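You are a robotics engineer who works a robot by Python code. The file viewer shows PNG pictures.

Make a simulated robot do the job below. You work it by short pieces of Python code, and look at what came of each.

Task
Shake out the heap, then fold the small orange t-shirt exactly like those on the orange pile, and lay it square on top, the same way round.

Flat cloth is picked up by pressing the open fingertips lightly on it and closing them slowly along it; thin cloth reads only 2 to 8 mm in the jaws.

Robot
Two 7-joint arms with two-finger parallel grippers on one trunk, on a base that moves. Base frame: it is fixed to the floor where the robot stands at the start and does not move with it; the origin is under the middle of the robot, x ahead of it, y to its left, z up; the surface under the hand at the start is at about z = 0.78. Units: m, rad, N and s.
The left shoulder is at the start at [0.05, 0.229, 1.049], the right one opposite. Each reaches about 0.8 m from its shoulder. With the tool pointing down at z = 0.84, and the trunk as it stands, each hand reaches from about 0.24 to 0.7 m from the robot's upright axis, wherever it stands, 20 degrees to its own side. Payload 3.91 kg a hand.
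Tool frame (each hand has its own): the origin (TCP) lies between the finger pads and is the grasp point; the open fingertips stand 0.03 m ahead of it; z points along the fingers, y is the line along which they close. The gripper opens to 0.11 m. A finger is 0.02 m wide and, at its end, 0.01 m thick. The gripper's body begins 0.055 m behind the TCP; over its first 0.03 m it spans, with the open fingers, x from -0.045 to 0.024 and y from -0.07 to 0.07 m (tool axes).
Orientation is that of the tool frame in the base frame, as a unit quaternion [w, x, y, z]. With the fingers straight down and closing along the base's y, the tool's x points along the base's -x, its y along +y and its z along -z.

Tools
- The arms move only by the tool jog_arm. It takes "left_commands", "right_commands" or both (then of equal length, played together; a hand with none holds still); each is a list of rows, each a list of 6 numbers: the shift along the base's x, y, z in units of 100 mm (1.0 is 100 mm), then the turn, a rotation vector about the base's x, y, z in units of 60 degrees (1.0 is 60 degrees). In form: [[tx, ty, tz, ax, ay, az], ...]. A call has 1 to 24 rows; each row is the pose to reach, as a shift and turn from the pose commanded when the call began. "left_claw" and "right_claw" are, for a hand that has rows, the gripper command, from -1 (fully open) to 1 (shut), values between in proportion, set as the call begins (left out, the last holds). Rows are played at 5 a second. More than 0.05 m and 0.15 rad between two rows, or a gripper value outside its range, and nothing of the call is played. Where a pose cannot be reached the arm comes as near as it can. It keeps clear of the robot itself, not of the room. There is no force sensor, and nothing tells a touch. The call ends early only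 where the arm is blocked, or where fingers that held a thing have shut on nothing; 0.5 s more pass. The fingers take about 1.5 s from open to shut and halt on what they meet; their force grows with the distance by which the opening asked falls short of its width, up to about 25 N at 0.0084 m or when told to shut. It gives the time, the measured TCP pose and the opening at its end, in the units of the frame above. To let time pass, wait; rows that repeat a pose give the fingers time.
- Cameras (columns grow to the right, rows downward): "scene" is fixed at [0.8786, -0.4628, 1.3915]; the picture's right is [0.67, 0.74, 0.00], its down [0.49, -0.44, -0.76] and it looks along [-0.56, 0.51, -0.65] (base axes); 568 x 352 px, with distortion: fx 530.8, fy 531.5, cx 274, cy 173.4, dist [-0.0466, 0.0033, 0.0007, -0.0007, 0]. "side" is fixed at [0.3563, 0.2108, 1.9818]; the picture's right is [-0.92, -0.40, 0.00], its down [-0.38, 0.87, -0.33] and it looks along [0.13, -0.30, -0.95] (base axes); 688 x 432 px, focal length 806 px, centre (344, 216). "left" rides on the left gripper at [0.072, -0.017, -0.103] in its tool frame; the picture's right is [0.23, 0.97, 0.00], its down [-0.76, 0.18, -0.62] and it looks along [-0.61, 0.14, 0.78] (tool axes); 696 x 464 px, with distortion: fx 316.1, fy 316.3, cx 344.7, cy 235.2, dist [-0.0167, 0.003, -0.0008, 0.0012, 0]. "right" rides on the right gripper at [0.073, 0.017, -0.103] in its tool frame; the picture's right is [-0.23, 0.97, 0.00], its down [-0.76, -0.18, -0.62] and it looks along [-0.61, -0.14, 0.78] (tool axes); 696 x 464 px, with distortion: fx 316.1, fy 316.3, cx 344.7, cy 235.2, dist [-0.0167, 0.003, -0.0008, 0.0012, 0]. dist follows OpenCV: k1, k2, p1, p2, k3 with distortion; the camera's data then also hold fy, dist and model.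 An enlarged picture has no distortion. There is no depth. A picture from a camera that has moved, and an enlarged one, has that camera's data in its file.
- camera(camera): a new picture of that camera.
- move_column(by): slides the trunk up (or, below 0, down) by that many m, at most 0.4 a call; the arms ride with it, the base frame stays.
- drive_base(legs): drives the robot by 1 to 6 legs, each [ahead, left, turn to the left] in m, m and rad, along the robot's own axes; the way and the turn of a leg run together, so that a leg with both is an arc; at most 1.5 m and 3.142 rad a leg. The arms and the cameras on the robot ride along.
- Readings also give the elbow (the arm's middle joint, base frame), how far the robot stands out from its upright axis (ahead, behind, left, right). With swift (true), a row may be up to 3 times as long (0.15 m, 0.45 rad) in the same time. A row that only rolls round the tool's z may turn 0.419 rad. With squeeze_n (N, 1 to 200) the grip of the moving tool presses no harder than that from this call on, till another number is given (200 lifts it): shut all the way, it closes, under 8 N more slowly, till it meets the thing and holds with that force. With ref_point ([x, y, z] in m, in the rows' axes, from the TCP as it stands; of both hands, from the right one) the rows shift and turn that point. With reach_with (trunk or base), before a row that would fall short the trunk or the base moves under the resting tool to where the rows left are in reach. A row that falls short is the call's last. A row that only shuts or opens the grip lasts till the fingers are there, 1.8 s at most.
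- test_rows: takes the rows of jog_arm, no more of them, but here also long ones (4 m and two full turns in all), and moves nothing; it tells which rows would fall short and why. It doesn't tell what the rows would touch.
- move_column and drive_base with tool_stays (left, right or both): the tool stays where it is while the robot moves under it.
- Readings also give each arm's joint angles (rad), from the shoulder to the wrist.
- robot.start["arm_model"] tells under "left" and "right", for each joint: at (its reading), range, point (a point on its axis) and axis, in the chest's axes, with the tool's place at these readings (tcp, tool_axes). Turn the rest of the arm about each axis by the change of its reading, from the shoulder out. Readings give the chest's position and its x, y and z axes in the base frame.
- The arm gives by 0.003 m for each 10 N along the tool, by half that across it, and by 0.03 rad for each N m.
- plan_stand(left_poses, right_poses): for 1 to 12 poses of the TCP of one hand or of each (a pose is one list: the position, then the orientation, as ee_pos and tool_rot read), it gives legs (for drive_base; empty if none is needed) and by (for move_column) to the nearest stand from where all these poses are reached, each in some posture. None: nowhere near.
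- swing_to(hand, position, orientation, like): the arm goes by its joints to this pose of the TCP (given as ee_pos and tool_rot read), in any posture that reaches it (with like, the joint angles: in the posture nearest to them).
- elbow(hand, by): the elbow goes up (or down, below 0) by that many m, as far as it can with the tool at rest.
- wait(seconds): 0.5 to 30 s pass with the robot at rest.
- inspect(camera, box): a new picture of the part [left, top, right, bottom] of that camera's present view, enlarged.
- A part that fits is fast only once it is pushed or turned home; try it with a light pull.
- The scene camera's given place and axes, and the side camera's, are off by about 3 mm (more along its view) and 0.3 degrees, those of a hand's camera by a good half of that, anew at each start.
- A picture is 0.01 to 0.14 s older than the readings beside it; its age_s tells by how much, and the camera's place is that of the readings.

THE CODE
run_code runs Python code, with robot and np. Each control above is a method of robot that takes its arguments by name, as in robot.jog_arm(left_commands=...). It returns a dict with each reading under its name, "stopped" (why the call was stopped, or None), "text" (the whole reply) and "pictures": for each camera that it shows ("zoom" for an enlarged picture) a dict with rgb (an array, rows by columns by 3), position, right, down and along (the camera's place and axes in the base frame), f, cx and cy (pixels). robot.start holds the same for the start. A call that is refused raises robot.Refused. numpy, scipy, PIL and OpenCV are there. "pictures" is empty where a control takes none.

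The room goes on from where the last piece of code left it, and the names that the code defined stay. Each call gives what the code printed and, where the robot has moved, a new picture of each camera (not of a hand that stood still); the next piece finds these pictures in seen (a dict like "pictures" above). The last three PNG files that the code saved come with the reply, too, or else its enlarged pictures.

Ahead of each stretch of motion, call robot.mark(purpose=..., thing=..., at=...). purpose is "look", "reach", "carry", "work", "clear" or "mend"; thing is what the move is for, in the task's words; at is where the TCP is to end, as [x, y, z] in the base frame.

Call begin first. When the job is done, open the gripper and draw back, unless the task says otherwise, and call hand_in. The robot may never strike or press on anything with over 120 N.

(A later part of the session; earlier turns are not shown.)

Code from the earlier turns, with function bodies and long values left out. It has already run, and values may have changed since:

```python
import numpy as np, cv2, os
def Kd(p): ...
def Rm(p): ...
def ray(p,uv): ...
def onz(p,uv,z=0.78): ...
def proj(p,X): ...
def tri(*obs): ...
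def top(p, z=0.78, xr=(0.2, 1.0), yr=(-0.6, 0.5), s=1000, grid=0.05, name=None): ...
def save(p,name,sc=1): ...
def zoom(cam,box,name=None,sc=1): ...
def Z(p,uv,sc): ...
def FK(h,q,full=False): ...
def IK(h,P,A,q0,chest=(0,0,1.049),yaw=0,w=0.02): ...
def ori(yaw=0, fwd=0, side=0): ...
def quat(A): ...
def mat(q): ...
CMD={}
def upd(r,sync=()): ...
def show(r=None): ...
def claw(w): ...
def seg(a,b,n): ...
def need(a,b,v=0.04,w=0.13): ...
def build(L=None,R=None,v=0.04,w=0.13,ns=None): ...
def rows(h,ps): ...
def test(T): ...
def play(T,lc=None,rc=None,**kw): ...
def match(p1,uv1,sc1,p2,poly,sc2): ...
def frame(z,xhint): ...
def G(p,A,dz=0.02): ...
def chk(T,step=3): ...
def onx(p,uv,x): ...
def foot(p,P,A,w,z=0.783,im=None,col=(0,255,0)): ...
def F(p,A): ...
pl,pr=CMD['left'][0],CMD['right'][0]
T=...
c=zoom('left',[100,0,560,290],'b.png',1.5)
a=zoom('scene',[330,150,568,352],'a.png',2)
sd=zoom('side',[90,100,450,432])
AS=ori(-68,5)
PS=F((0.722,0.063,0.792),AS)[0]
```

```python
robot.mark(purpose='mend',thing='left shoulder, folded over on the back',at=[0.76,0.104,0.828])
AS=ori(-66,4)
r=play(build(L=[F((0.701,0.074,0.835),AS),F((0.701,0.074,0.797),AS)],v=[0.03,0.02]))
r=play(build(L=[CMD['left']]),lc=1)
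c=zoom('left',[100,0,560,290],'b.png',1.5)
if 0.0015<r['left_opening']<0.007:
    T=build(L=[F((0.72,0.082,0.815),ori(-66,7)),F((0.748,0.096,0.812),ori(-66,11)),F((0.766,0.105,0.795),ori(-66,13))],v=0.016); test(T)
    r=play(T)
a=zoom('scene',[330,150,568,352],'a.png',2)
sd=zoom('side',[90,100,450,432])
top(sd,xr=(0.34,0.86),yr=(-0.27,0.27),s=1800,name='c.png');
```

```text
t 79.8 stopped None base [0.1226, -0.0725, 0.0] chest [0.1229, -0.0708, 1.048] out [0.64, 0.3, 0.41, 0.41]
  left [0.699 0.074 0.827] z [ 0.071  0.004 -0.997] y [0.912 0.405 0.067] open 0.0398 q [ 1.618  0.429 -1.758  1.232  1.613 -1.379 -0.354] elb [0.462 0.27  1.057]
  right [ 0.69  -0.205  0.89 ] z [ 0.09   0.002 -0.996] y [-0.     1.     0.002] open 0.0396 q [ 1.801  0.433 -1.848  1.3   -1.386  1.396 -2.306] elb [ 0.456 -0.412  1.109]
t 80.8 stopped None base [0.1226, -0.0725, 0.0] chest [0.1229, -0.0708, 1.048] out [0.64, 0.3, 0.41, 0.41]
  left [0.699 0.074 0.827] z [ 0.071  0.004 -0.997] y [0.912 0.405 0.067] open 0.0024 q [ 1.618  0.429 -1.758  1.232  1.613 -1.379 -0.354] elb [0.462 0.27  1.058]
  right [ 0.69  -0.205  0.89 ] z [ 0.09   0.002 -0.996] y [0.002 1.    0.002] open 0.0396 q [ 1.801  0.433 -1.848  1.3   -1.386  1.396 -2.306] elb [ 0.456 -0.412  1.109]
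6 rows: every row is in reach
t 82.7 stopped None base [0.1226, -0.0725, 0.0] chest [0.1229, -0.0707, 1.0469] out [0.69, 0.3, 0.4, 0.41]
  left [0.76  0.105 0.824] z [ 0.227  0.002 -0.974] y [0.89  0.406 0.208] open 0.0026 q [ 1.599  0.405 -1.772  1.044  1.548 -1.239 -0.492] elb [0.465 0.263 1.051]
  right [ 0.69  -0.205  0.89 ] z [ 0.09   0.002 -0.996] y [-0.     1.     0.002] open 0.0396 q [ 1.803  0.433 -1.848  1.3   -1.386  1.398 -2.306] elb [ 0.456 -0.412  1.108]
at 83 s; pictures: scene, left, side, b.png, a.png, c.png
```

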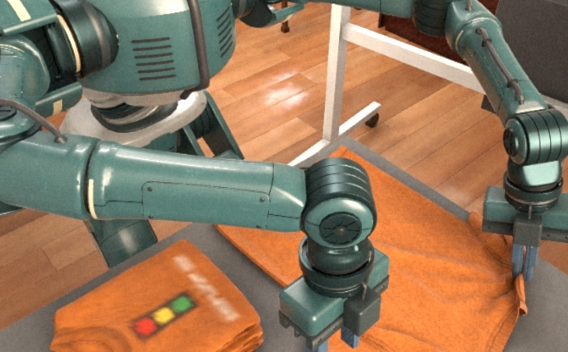

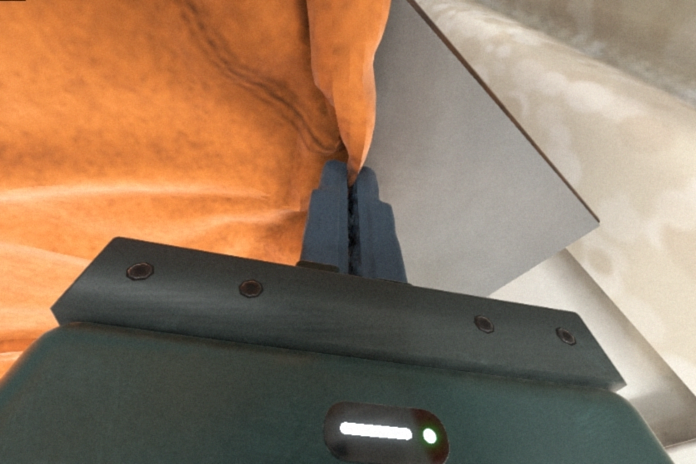

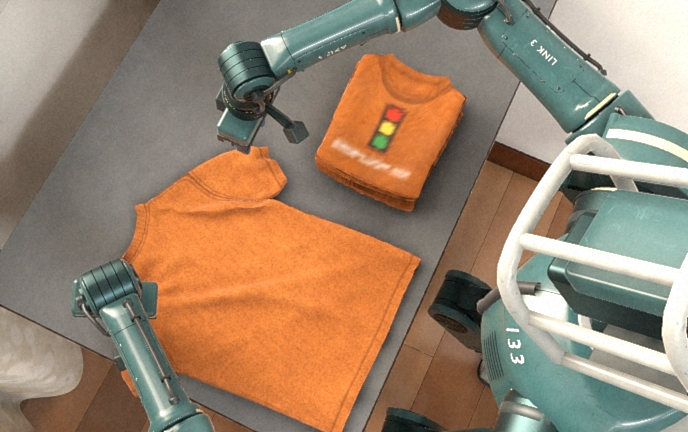

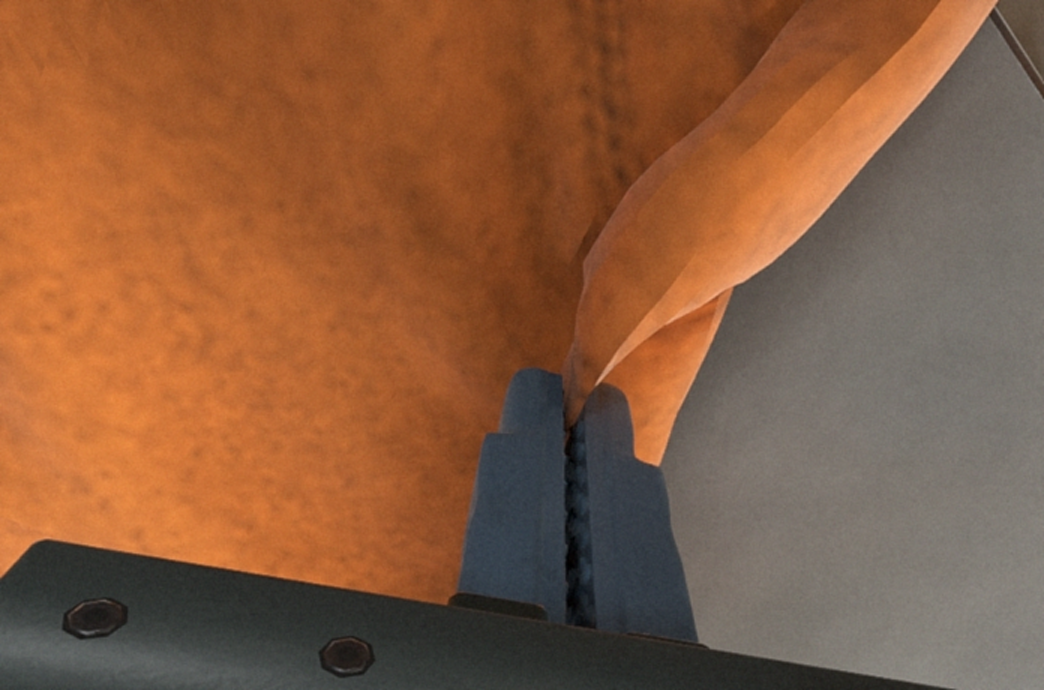

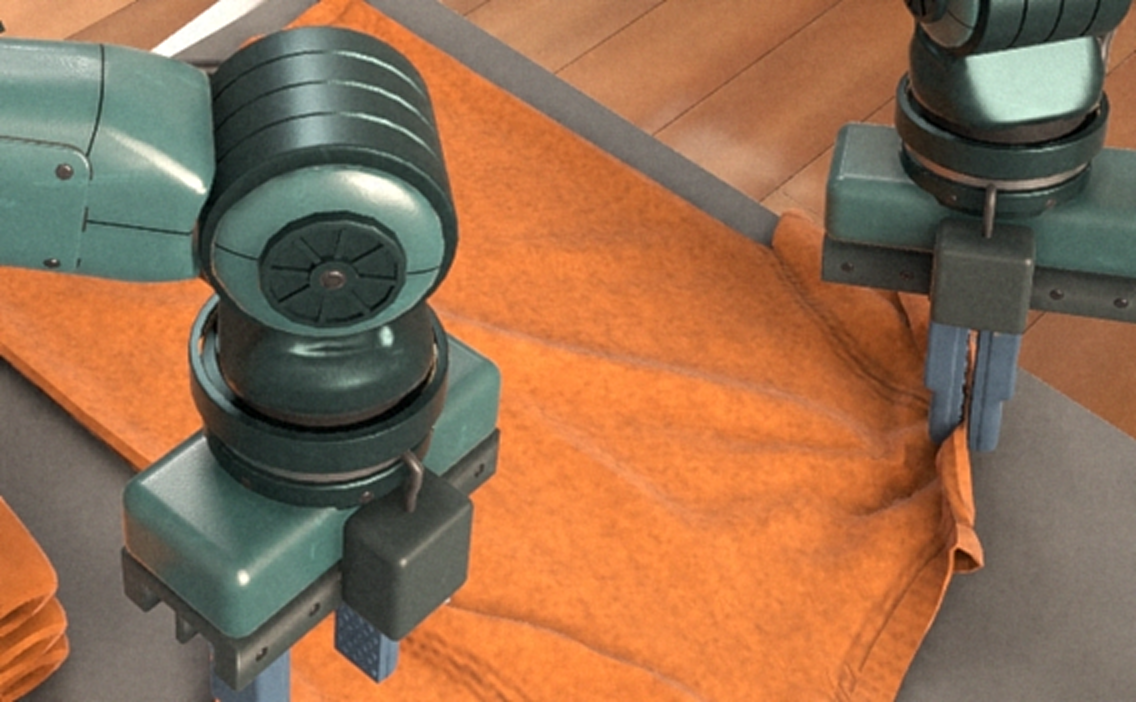

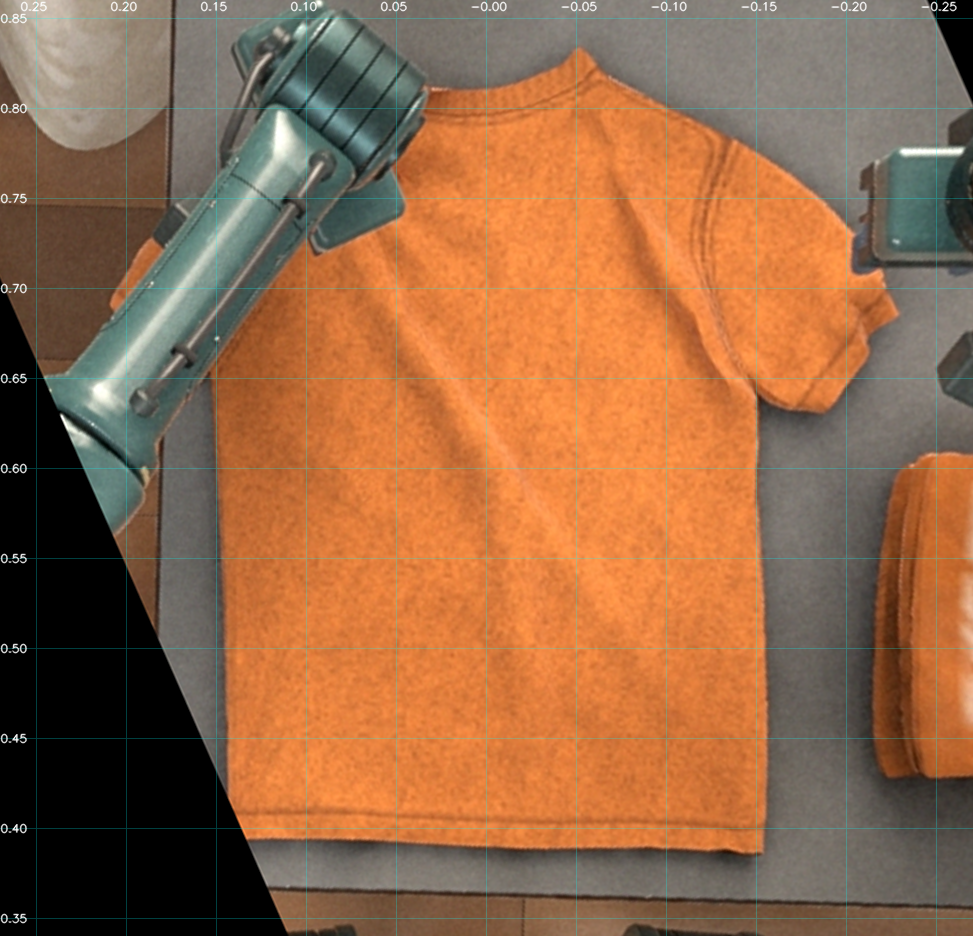

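```python
pl=CMD['left'][0]
robot.mark(purpose='clear',thing='left shoulder of the small orange t-shirt',at=[0.785,0.117,0.87])
r=play(build(L=[(pl,None)]),lc=claw(0.036))
T=build(L=[(pl+[0.022,0.011,0.008],None),(pl+[0.028,0.014,0.05],None),((0.62,0.03,0.93),ori(-40,0,0)),((0.43,-0.13,0.88),ori(-10,0,0))],v=[0.013,0.03,0.045,0.045]); test(T); chk(T,5)
```

```text
t 83.6 stopped None base [0.1226, -0.0725, 0.0] chest [0.1228, -0.0707, 1.0469] out [0.69, 0.3, 0.4, 0.41]
  left [0.76  0.105 0.824] z [ 0.227  0.002 -0.974] y [0.89  0.406 0.208] open 0.0355 q [ 1.6    0.405 -1.772  1.045  1.546 -1.239 -0.492] elb [0.465 0.263 1.051]
  right [ 0.69  -0.205  0.89 ] z [ 0.09   0.002 -0.996] y [-0.     1.     0.002] open 0.0396 q [ 1.803  0.433 -1.848  1.3   -1.386  1.398 -2.306] elb [ 0.456 -0.412  1.108]
15 rows: every row is in reach
l 0 [0.77  0.11  0.828] [ 1.598  0.386 -1.761  0.975  1.563 -1.248 -0.544] 0.0 0.0 elb [0.467 0.257 1.051]
l 5 [0.72  0.083 0.897] [ 1.735  0.427 -1.737  1.183  1.644 -1.446 -0.222] 0.0 0.0 elb [0.46  0.269 1.091]
l 10 [ 0.557 -0.023  0.913] [ 1.833  0.397 -1.712  1.72   1.805 -1.499  0.774] 0.0 0.0 elb [0.457 0.26  1.12 ]
l 14 [ 0.43 -0.13  0.88] [ 1.844  0.076 -1.723  1.902  1.791 -1.363  1.608] 0.0 0.0 elb [0.473 0.162 1.128]
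at 84 s; pictures: scene, left, side
```

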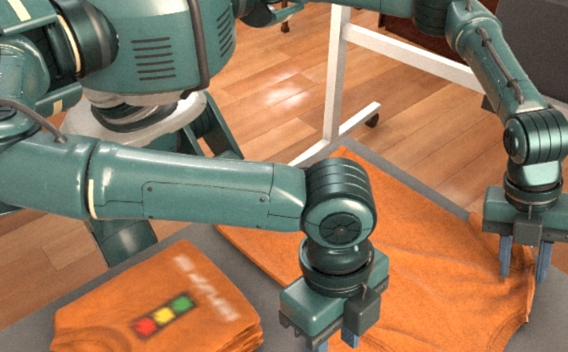

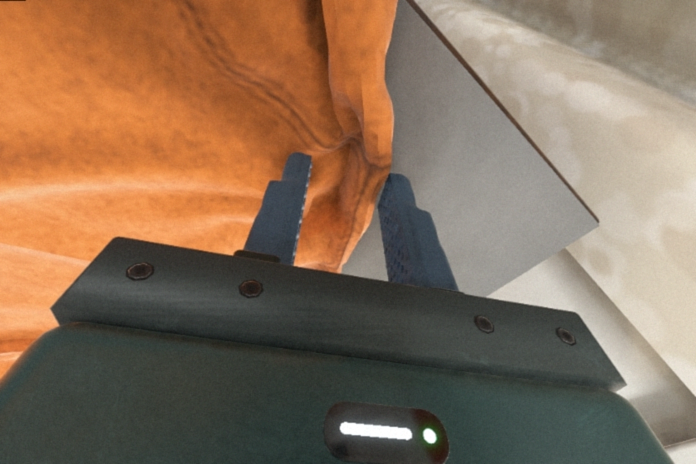

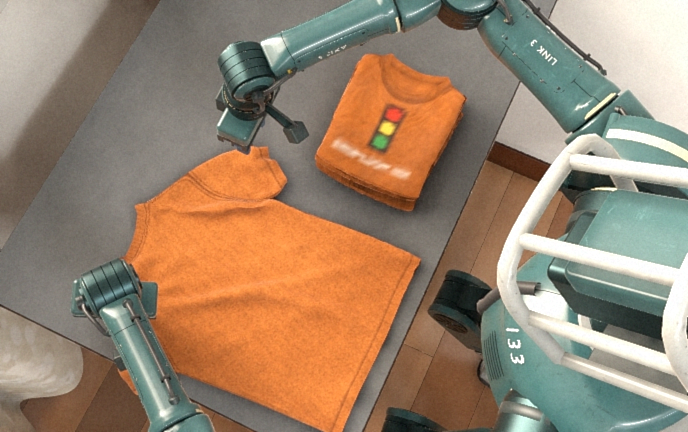

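```python
robot.mark(purpose='reach',thing='right hem corner of the small orange t-shirt',at=[0.41,-0.145,0.815])
r=play(T)
a=zoom('scene',[330,150,568,352],'a.png',2)
sd=zoom('side',[80,100,450,432],'b.png',1.6)
top(sd,xr=(0.34,0.86),yr=(-0.27,0.27),s=1800,name='c.png');
```

```text
t 87.2 stopped None base [0.1226, -0.0725, 0.0] chest [0.1228, -0.0705, 1.0482] out [0.61, 0.3, 0.3, 0.41]
  left [ 0.43 -0.13  0.88] z [ 0.     0.004 -1.   ] y [0.169 0.986 0.004] open 0.0355 q [ 1.834  0.072 -1.719  1.901  1.782 -1.372  1.616] elb [0.473 0.161 1.126]
  right [ 0.69  -0.205  0.89 ] z [ 0.088  0.    -0.996] y [0. 1. 0.] open 0.0396 q [ 1.801  0.433 -1.848  1.3   -1.386  1.395 -2.306] elb [ 0.456 -0.412  1.109]
at 87 s; pictures: scene, left, side, a.png, b.png, c.png
```

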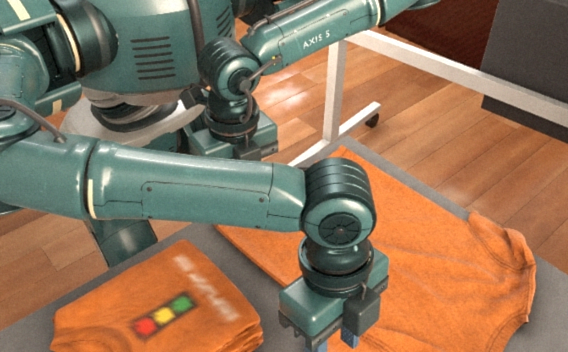

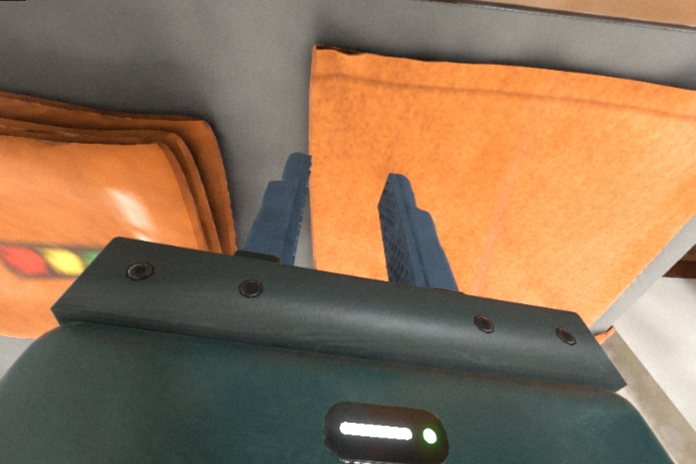

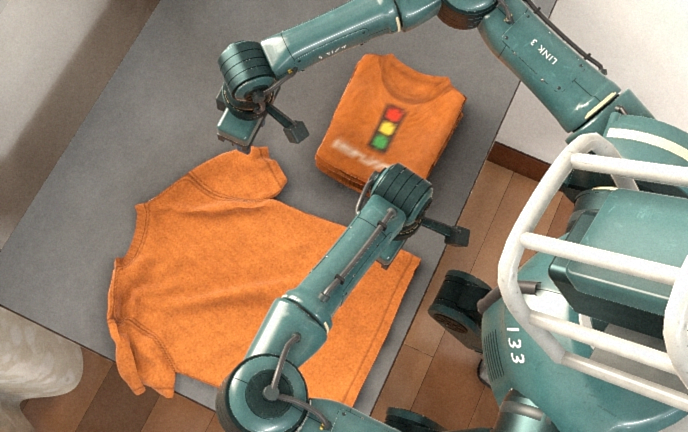

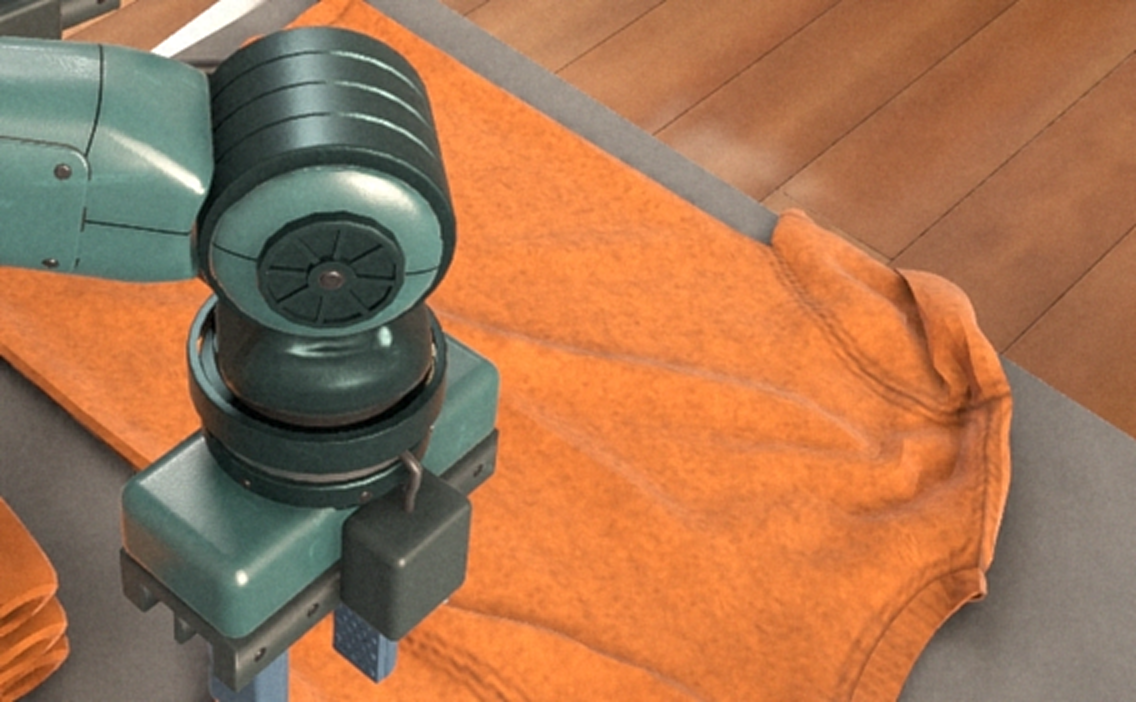

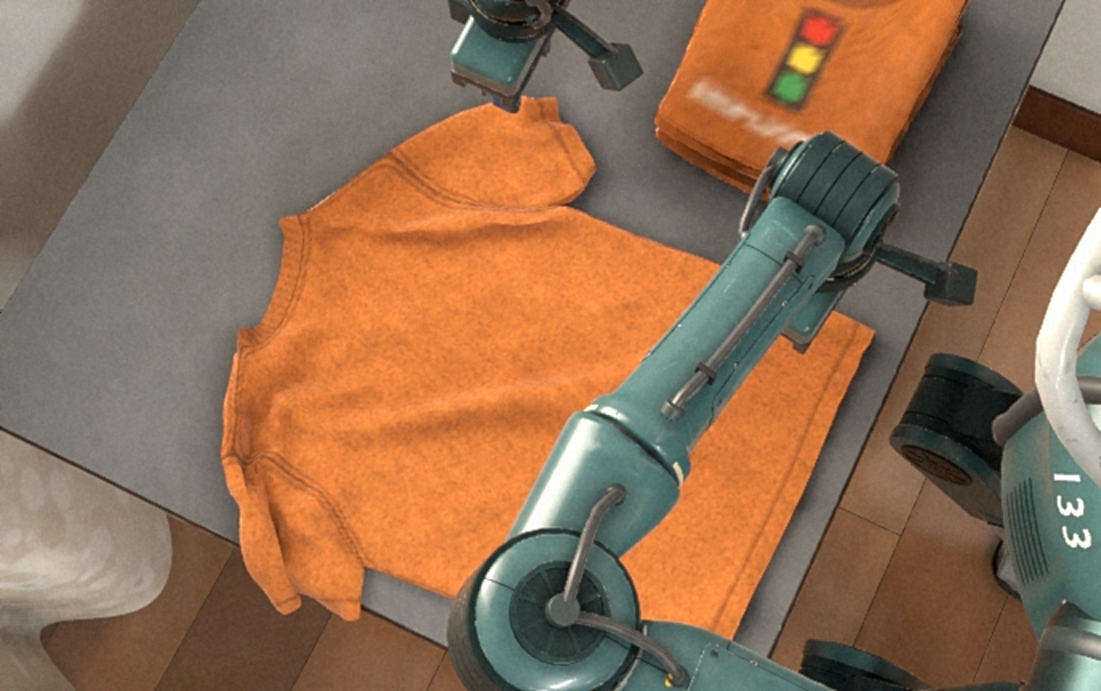

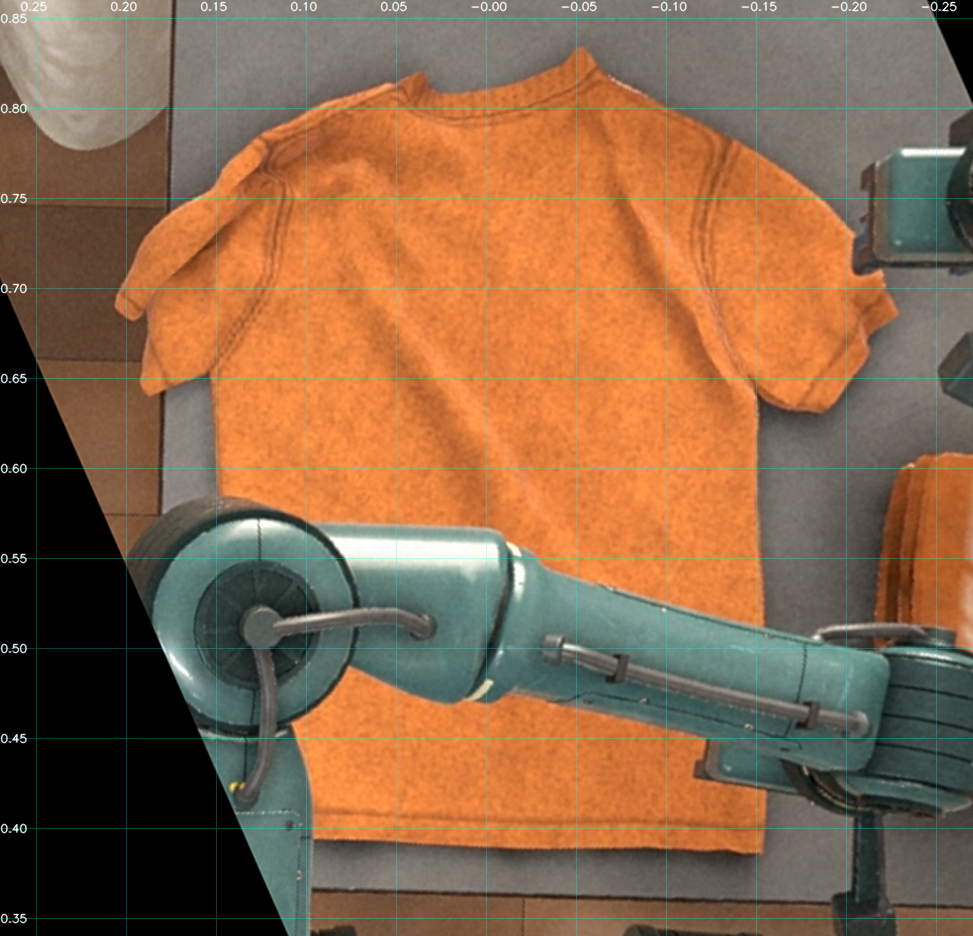

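```python
c=zoom('left',[200,0,560,240]); d=zoom('right',[230,0,590,240])
top(robot.camera(camera='left')['pictures']['left'],z=0.784,xr=(0.35,0.55),yr=(-0.24,0.0),s=3000,grid=0.02,name='a.png')
top(d,z=0.786,xr=(0.6,0.85),yr=(-0.28,-0.03),s=3000,grid=0.02,name='b.png');
save(d,'c.png',1.5)
```

```text
at 87 s; pictures: a.png, b.png, c.png
```

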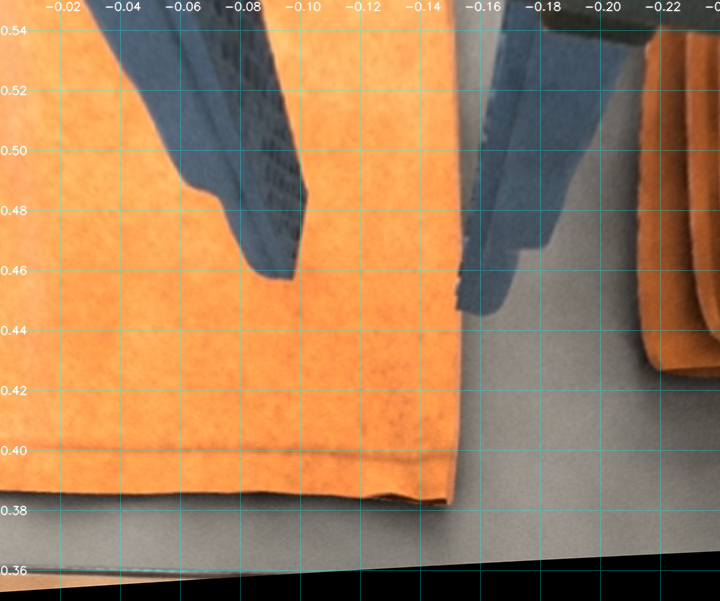

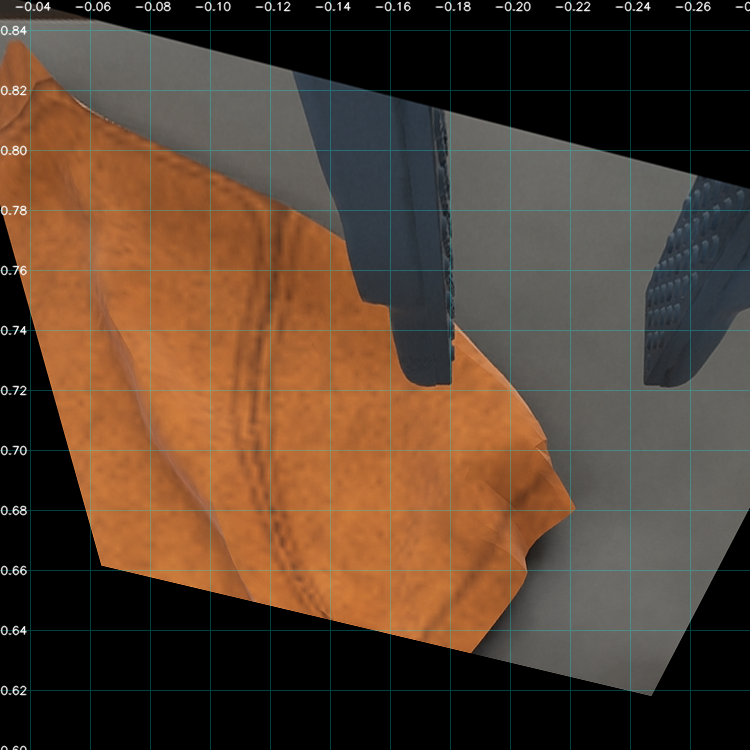

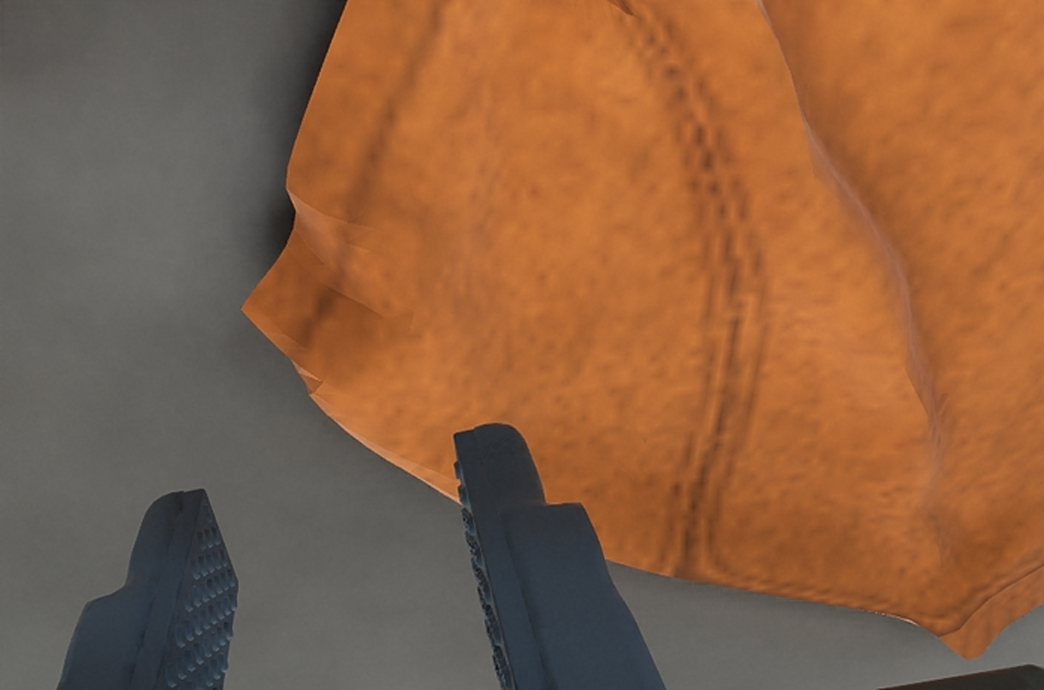

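```python
robot.mark(purpose='reach',thing='right sleeve and right hem corner of the small orange t-shirt',at=[0.695,-0.21,0.8125])
AH=ori(0); ASl=ori(30,2)
T=build(L=[((0.404,-0.145,0.835),AH),((0.402,-0.146,0.8125),AH)],R=[((0.694,-0.21,0.835),ASl),((0.694,-0.21,0.8125),ASl)],v=[0.025,0.012]); test(T)
r=play(T,lc=claw(0.032),rc=claw(0.032))
c0=zoom('left',[170,0,530,240]); d0=zoom('right',[170,0,530,240])
pl,pr=CMD['left'][0],CMD['right'][0]
T=build(L=[(pl+[0,0.014,0],None),(pl+[0,0.014,0],None)],R=[(pr+0.014*ASl[:,1],None),(pr+0.014*ASl[:,1],None)],ns=[2,2])
r=play(T,lc=1,rc=1)
c=zoom('left',[170,0,530,240]); d=zoom('right',[170,0,530,240])
save(np.vstack([np.hstack([c0['rgb'],c['rgb']]),np.hstack([d0['rgb'],d['rgb']])]),'a.png')
```

```text
7 rows: every row is in reach
t 89.0 stopped None base [0.1226, -0.0725, 0.0] chest [0.122, -0.0707, 1.0481] out [0.62, 0.3, 0.3, 0.4]
  left [ 0.402 -0.146  0.813] z [-0.004  0.    -1.   ] y [ 0.004  1.    -0.   ] open 0.0317 q [ 1.747 -0.031 -1.85   1.913  1.651 -1.244  1.901] elb [0.478 0.13  1.097]
  right [ 0.695 -0.21   0.819] z [ 0.034  0.005 -0.999] y [-0.502  0.865 -0.013] open 0.0317 q [ 1.651  0.403 -1.852  1.206 -1.429  1.337 -2.887] elb [ 0.465 -0.403  1.066]
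t 89.8 stopped None base [0.1226, -0.0725, 0.0] chest [0.122, -0.0707, 1.0478] out [0.61, 0.3, 0.3, 0.4]
  left [ 0.402 -0.132  0.813] z [-0.002 -0.002 -1.   ] y [ 0.004  1.    -0.002] open 0.0024 q [ 1.754  0.012 -1.855  1.96   1.641 -1.239  1.906] elb [0.478 0.143 1.099]
  right [ 0.688 -0.198  0.818] z [ 0.034  0.003 -0.999] y [-0.498  0.867 -0.015] open 0.0029 q [ 1.653  0.391 -1.854  1.237 -1.438  1.335 -2.84 ] elb [ 0.466 -0.4    1.067]
at 90 s; pictures: scene, right, left, side, a.png
```

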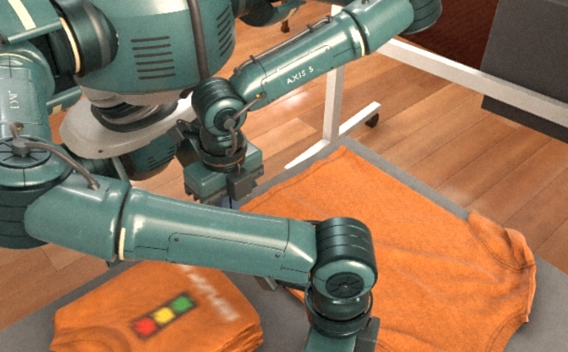

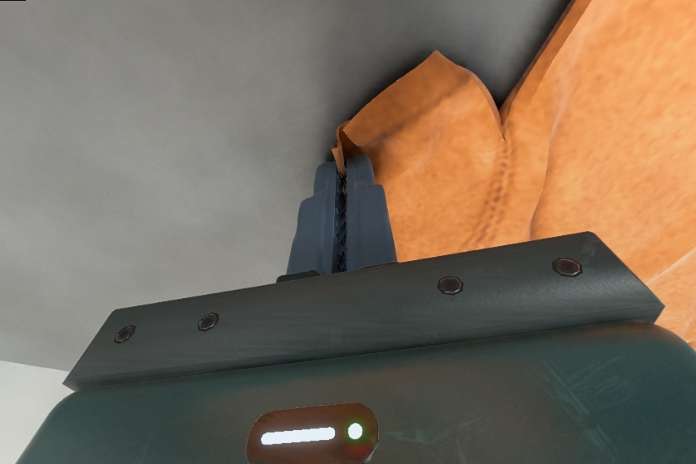

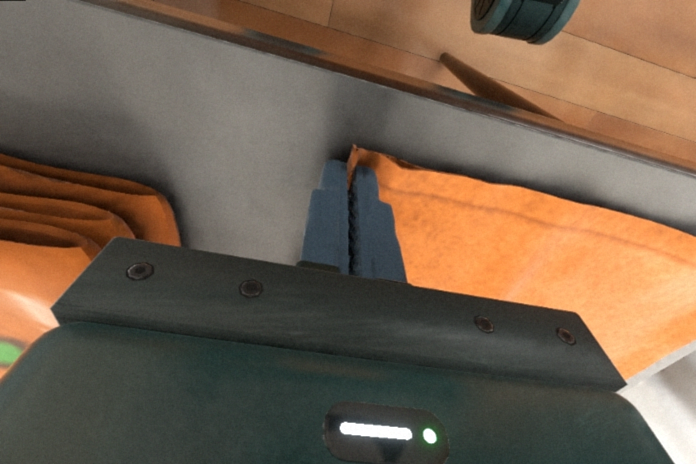

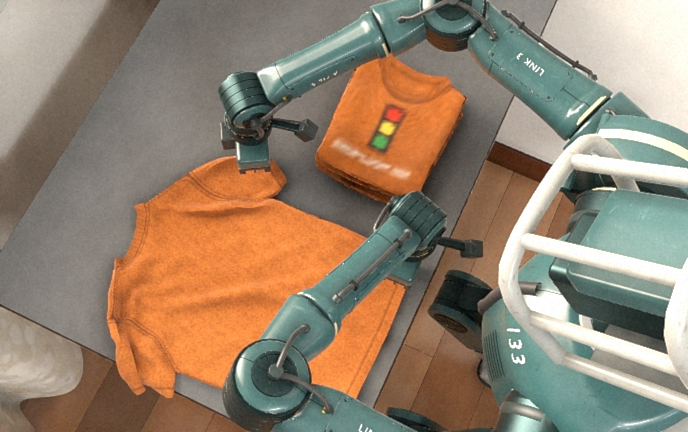

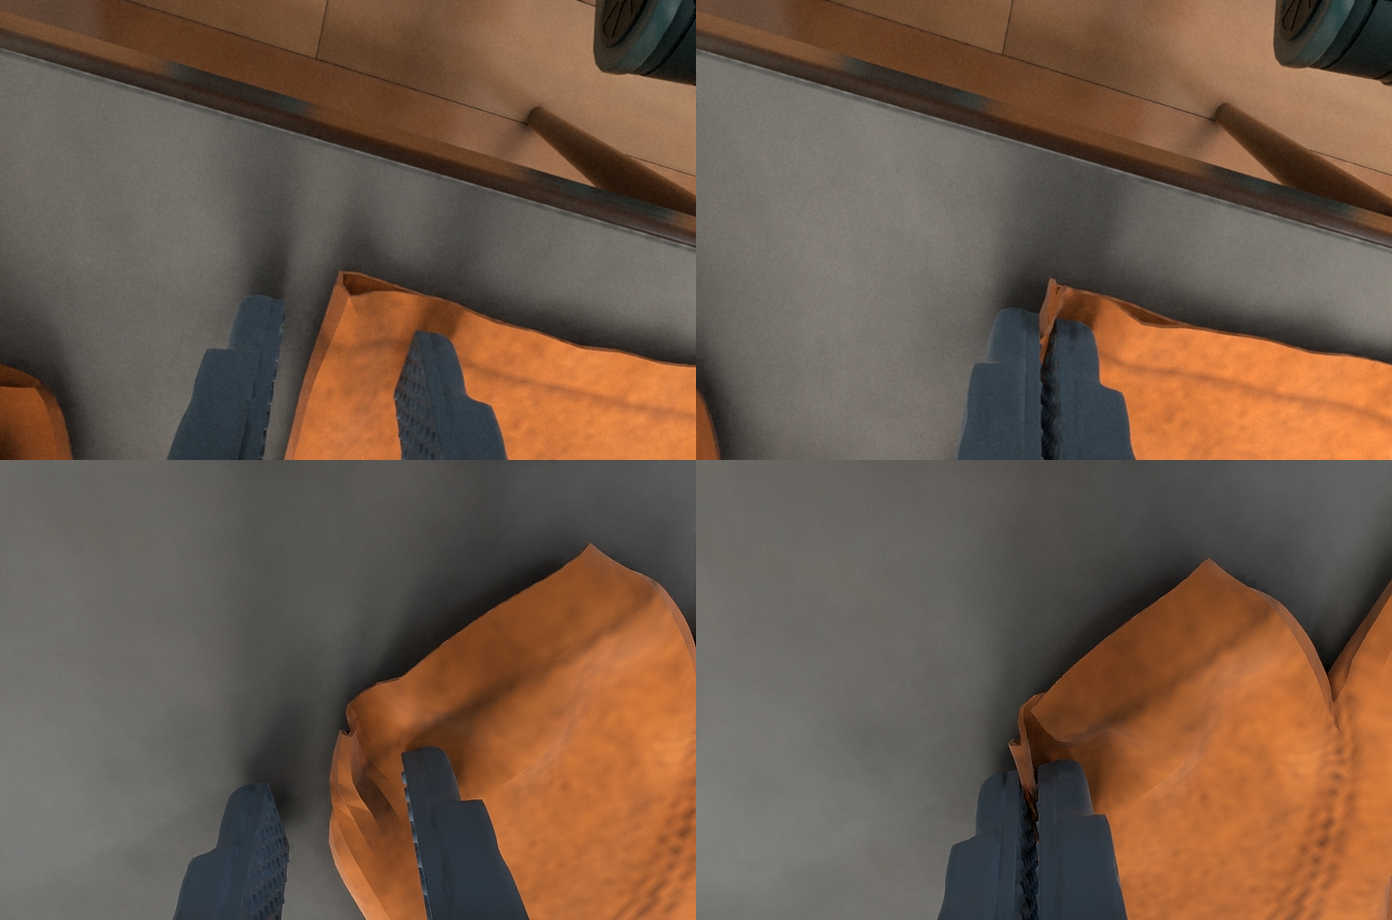

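```python
robot.mark(purpose='work',thing='fold the right side of the small orange t-shirt onto its back',at=[0.68,0.01,0.83])
def arc(x0,x1,y0,y1,z0,z1,hgt,o0,o1,n):
    out=[]
    for k in range(1,n+1):
        s=k/n; th=np.pi*s; w=(1-np.cos(th))/2
        o=np.array(o0)+(np.array(o1)-np.array(o0))*s
        out.append(F((x0+(x1-x0)*w,y0+(y1-y0)*w,z0+(z1-z0)*s+hgt*np.sin(th)),ori(*o)))
    return out
n=14
T={'left':arc(0.402,0.402,-0.132,-0.057,0.784,0.797,0.030,(0,0,0),(0,0,-14),n),
   'right':arc(0.689,0.691,-0.198,0.010,0.789,0.803,0.080,(30,2,0),(-30,20,0),n)}
test(T); chk(T,4)
r=play(T)
c=zoom('left',[100,0,560,290],'a.png',1.3); d=zoom('right',[0,0,460,290],'b.png',1.3)
sd=zoom('side',[80,100,450,432])
top(sd,z=0.785,xr=(0.34,0.86),yr=(-0.27,0.27),s=1800,name='c.png');
```

```text
14 rows: every row is in reach
l 0 [ 0.402 -0.131  0.822] [ 1.767  0.032 -1.839  1.979  1.647 -1.239  1.909] 0.0 0.0 elb [0.478 0.149 1.103]
l 4 [ 0.402 -0.108  0.846] [ 1.801  0.163 -1.798  2.094  1.65  -1.214  1.899] 0.0 0.0 elb [0.474 0.189 1.114]
l 8 [ 0.402 -0.074  0.849] [ 1.801  0.331 -1.807  2.223  1.603 -1.163  1.872] 0.0 0.0 elb [0.465 0.241 1.112]
l 12 [ 0.402 -0.051  0.832] [ 1.757  0.454 -1.858  2.3    1.497 -1.088  1.847] 0.0 0.0 elb [0.455 0.277 1.095]
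l 13 [ 0.402 -0.05   0.826] [ 1.741  0.469 -1.871  2.307  1.466 -1.068  1.846] 0.0 0.0 elb [0.454 0.281 1.09 ]
r 0 [ 0.687 -0.195  0.838] [ 1.693  0.397 -1.846  1.266 -1.436  1.351 -2.745] 0.0 0.0 elb [ 0.464 -0.402  1.078]
r 4 [ 0.685 -0.139  0.896] [ 1.797  0.293 -1.818  1.284 -1.432  1.378 -2.323] 0.0 0.0 elb [ 0.468 -0.371  1.111]
r 8 [ 0.683 -0.049  0.899] [ 1.803  0.061 -1.824  1.167 -1.474  1.336 -1.898] 0.0 0.0 elb [ 0.475 -0.299  1.114]
r 12 [0.681 0.007 0.848] [ 1.723 -0.102 -1.893  1.079 -1.585  1.222 -1.481] 0.0 0.0 elb [ 0.476 -0.249  1.088]
r 13 [0.681 0.01  0.831] [ 1.699 -0.11  -1.919  1.089 -1.624  1.185 -1.37 ] 0.0 0.0 elb [ 0.476 -0.247  1.08 ]
t 93.1 stopped None base [0.1226, -0.0724, 0.0] chest [0.1228, -0.0705, 1.049] out [0.59, 0.3, 0.42, 0.3]
  left [ 0.403 -0.049  0.826] z [-0.002 -0.24  -0.971] y [ 0.004  0.971 -0.24 ] open 0.0024 q [ 1.737  0.469 -1.871  2.306  1.468 -1.072  1.838] elb [0.454 0.282 1.09 ]
  right [0.68  0.01  0.832] z [ 0.343  0.001 -0.939] y [0.471 0.865 0.173] open 0.0029 q [ 1.702 -0.108 -1.927  1.098 -1.621  1.18  -1.36 ] elb [ 0.477 -0.247  1.082]
at 93 s; pictures: scene, right, left, side, a.png, b.png, c.png
```

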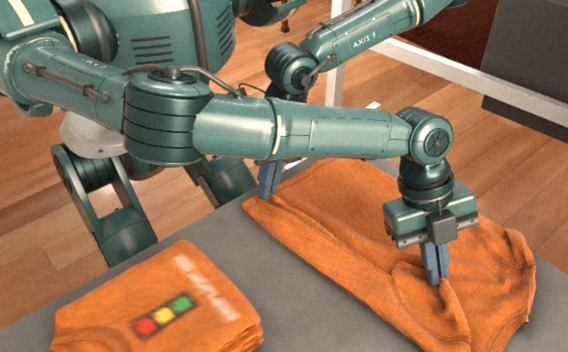

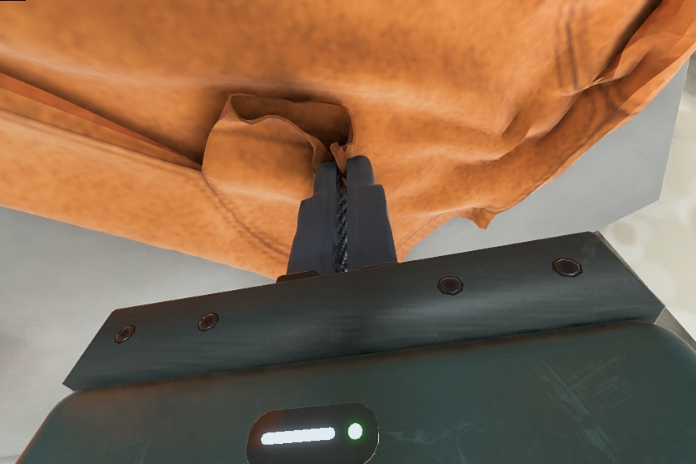

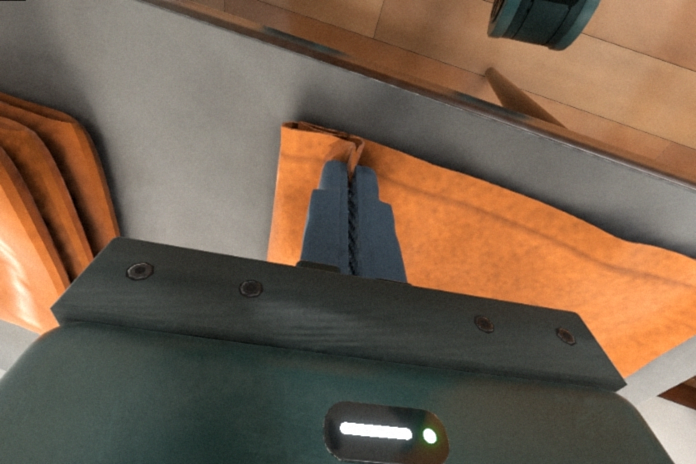

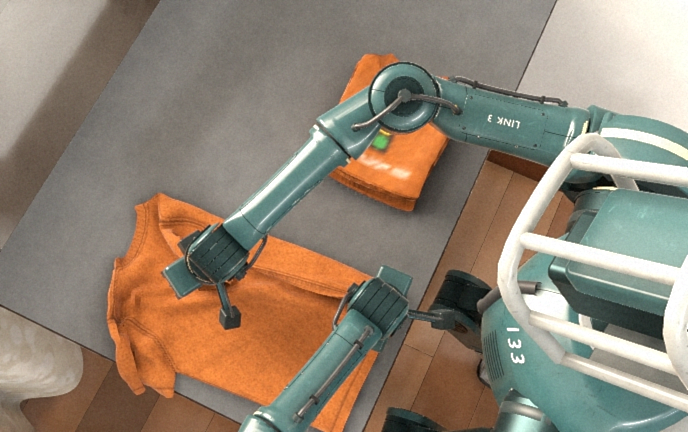

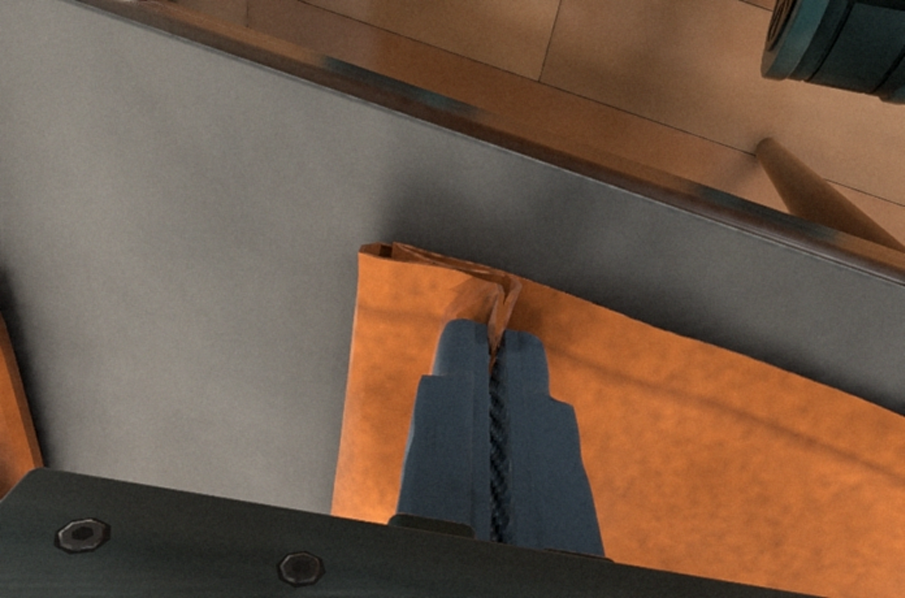

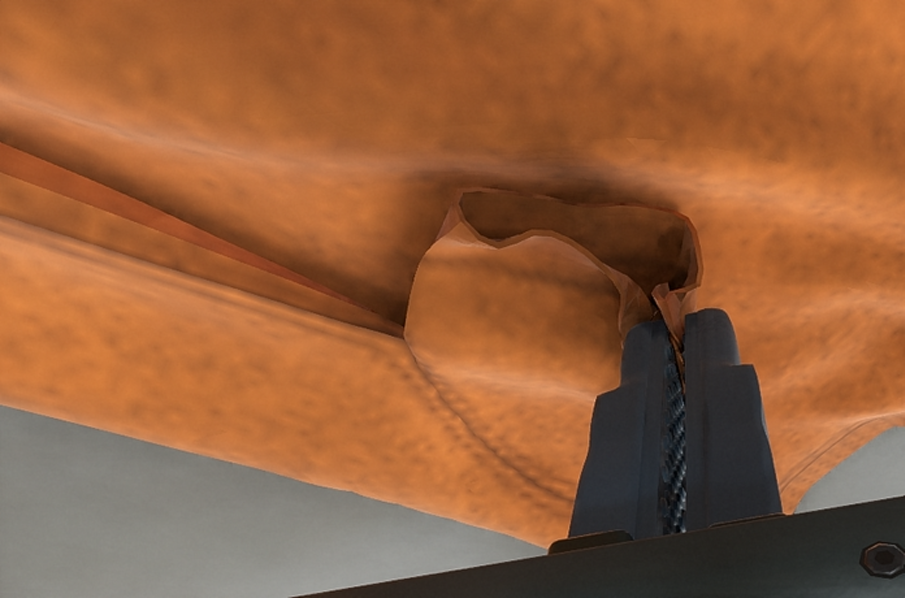

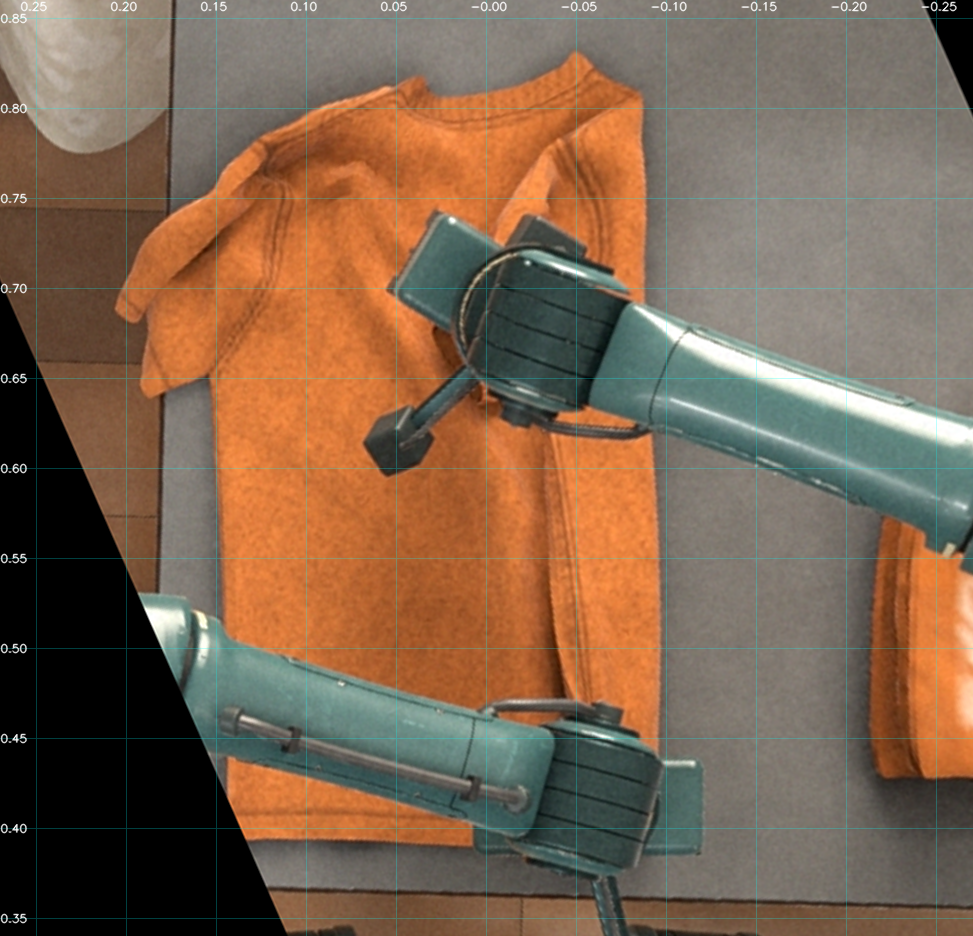

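```python
for uv in [(358,255),(345,400),(332,510)]: print(onz(c,(uv[0]/1.3,uv[1]/1.3),0.789))
a=zoom('scene',[220,140,540,352],'a.png',2)
```

```text
[ 0.389 -0.095  0.789]
[ 0.432 -0.094  0.789]
[ 0.477 -0.095  0.789]
at 93 s; pictures: a.png
```

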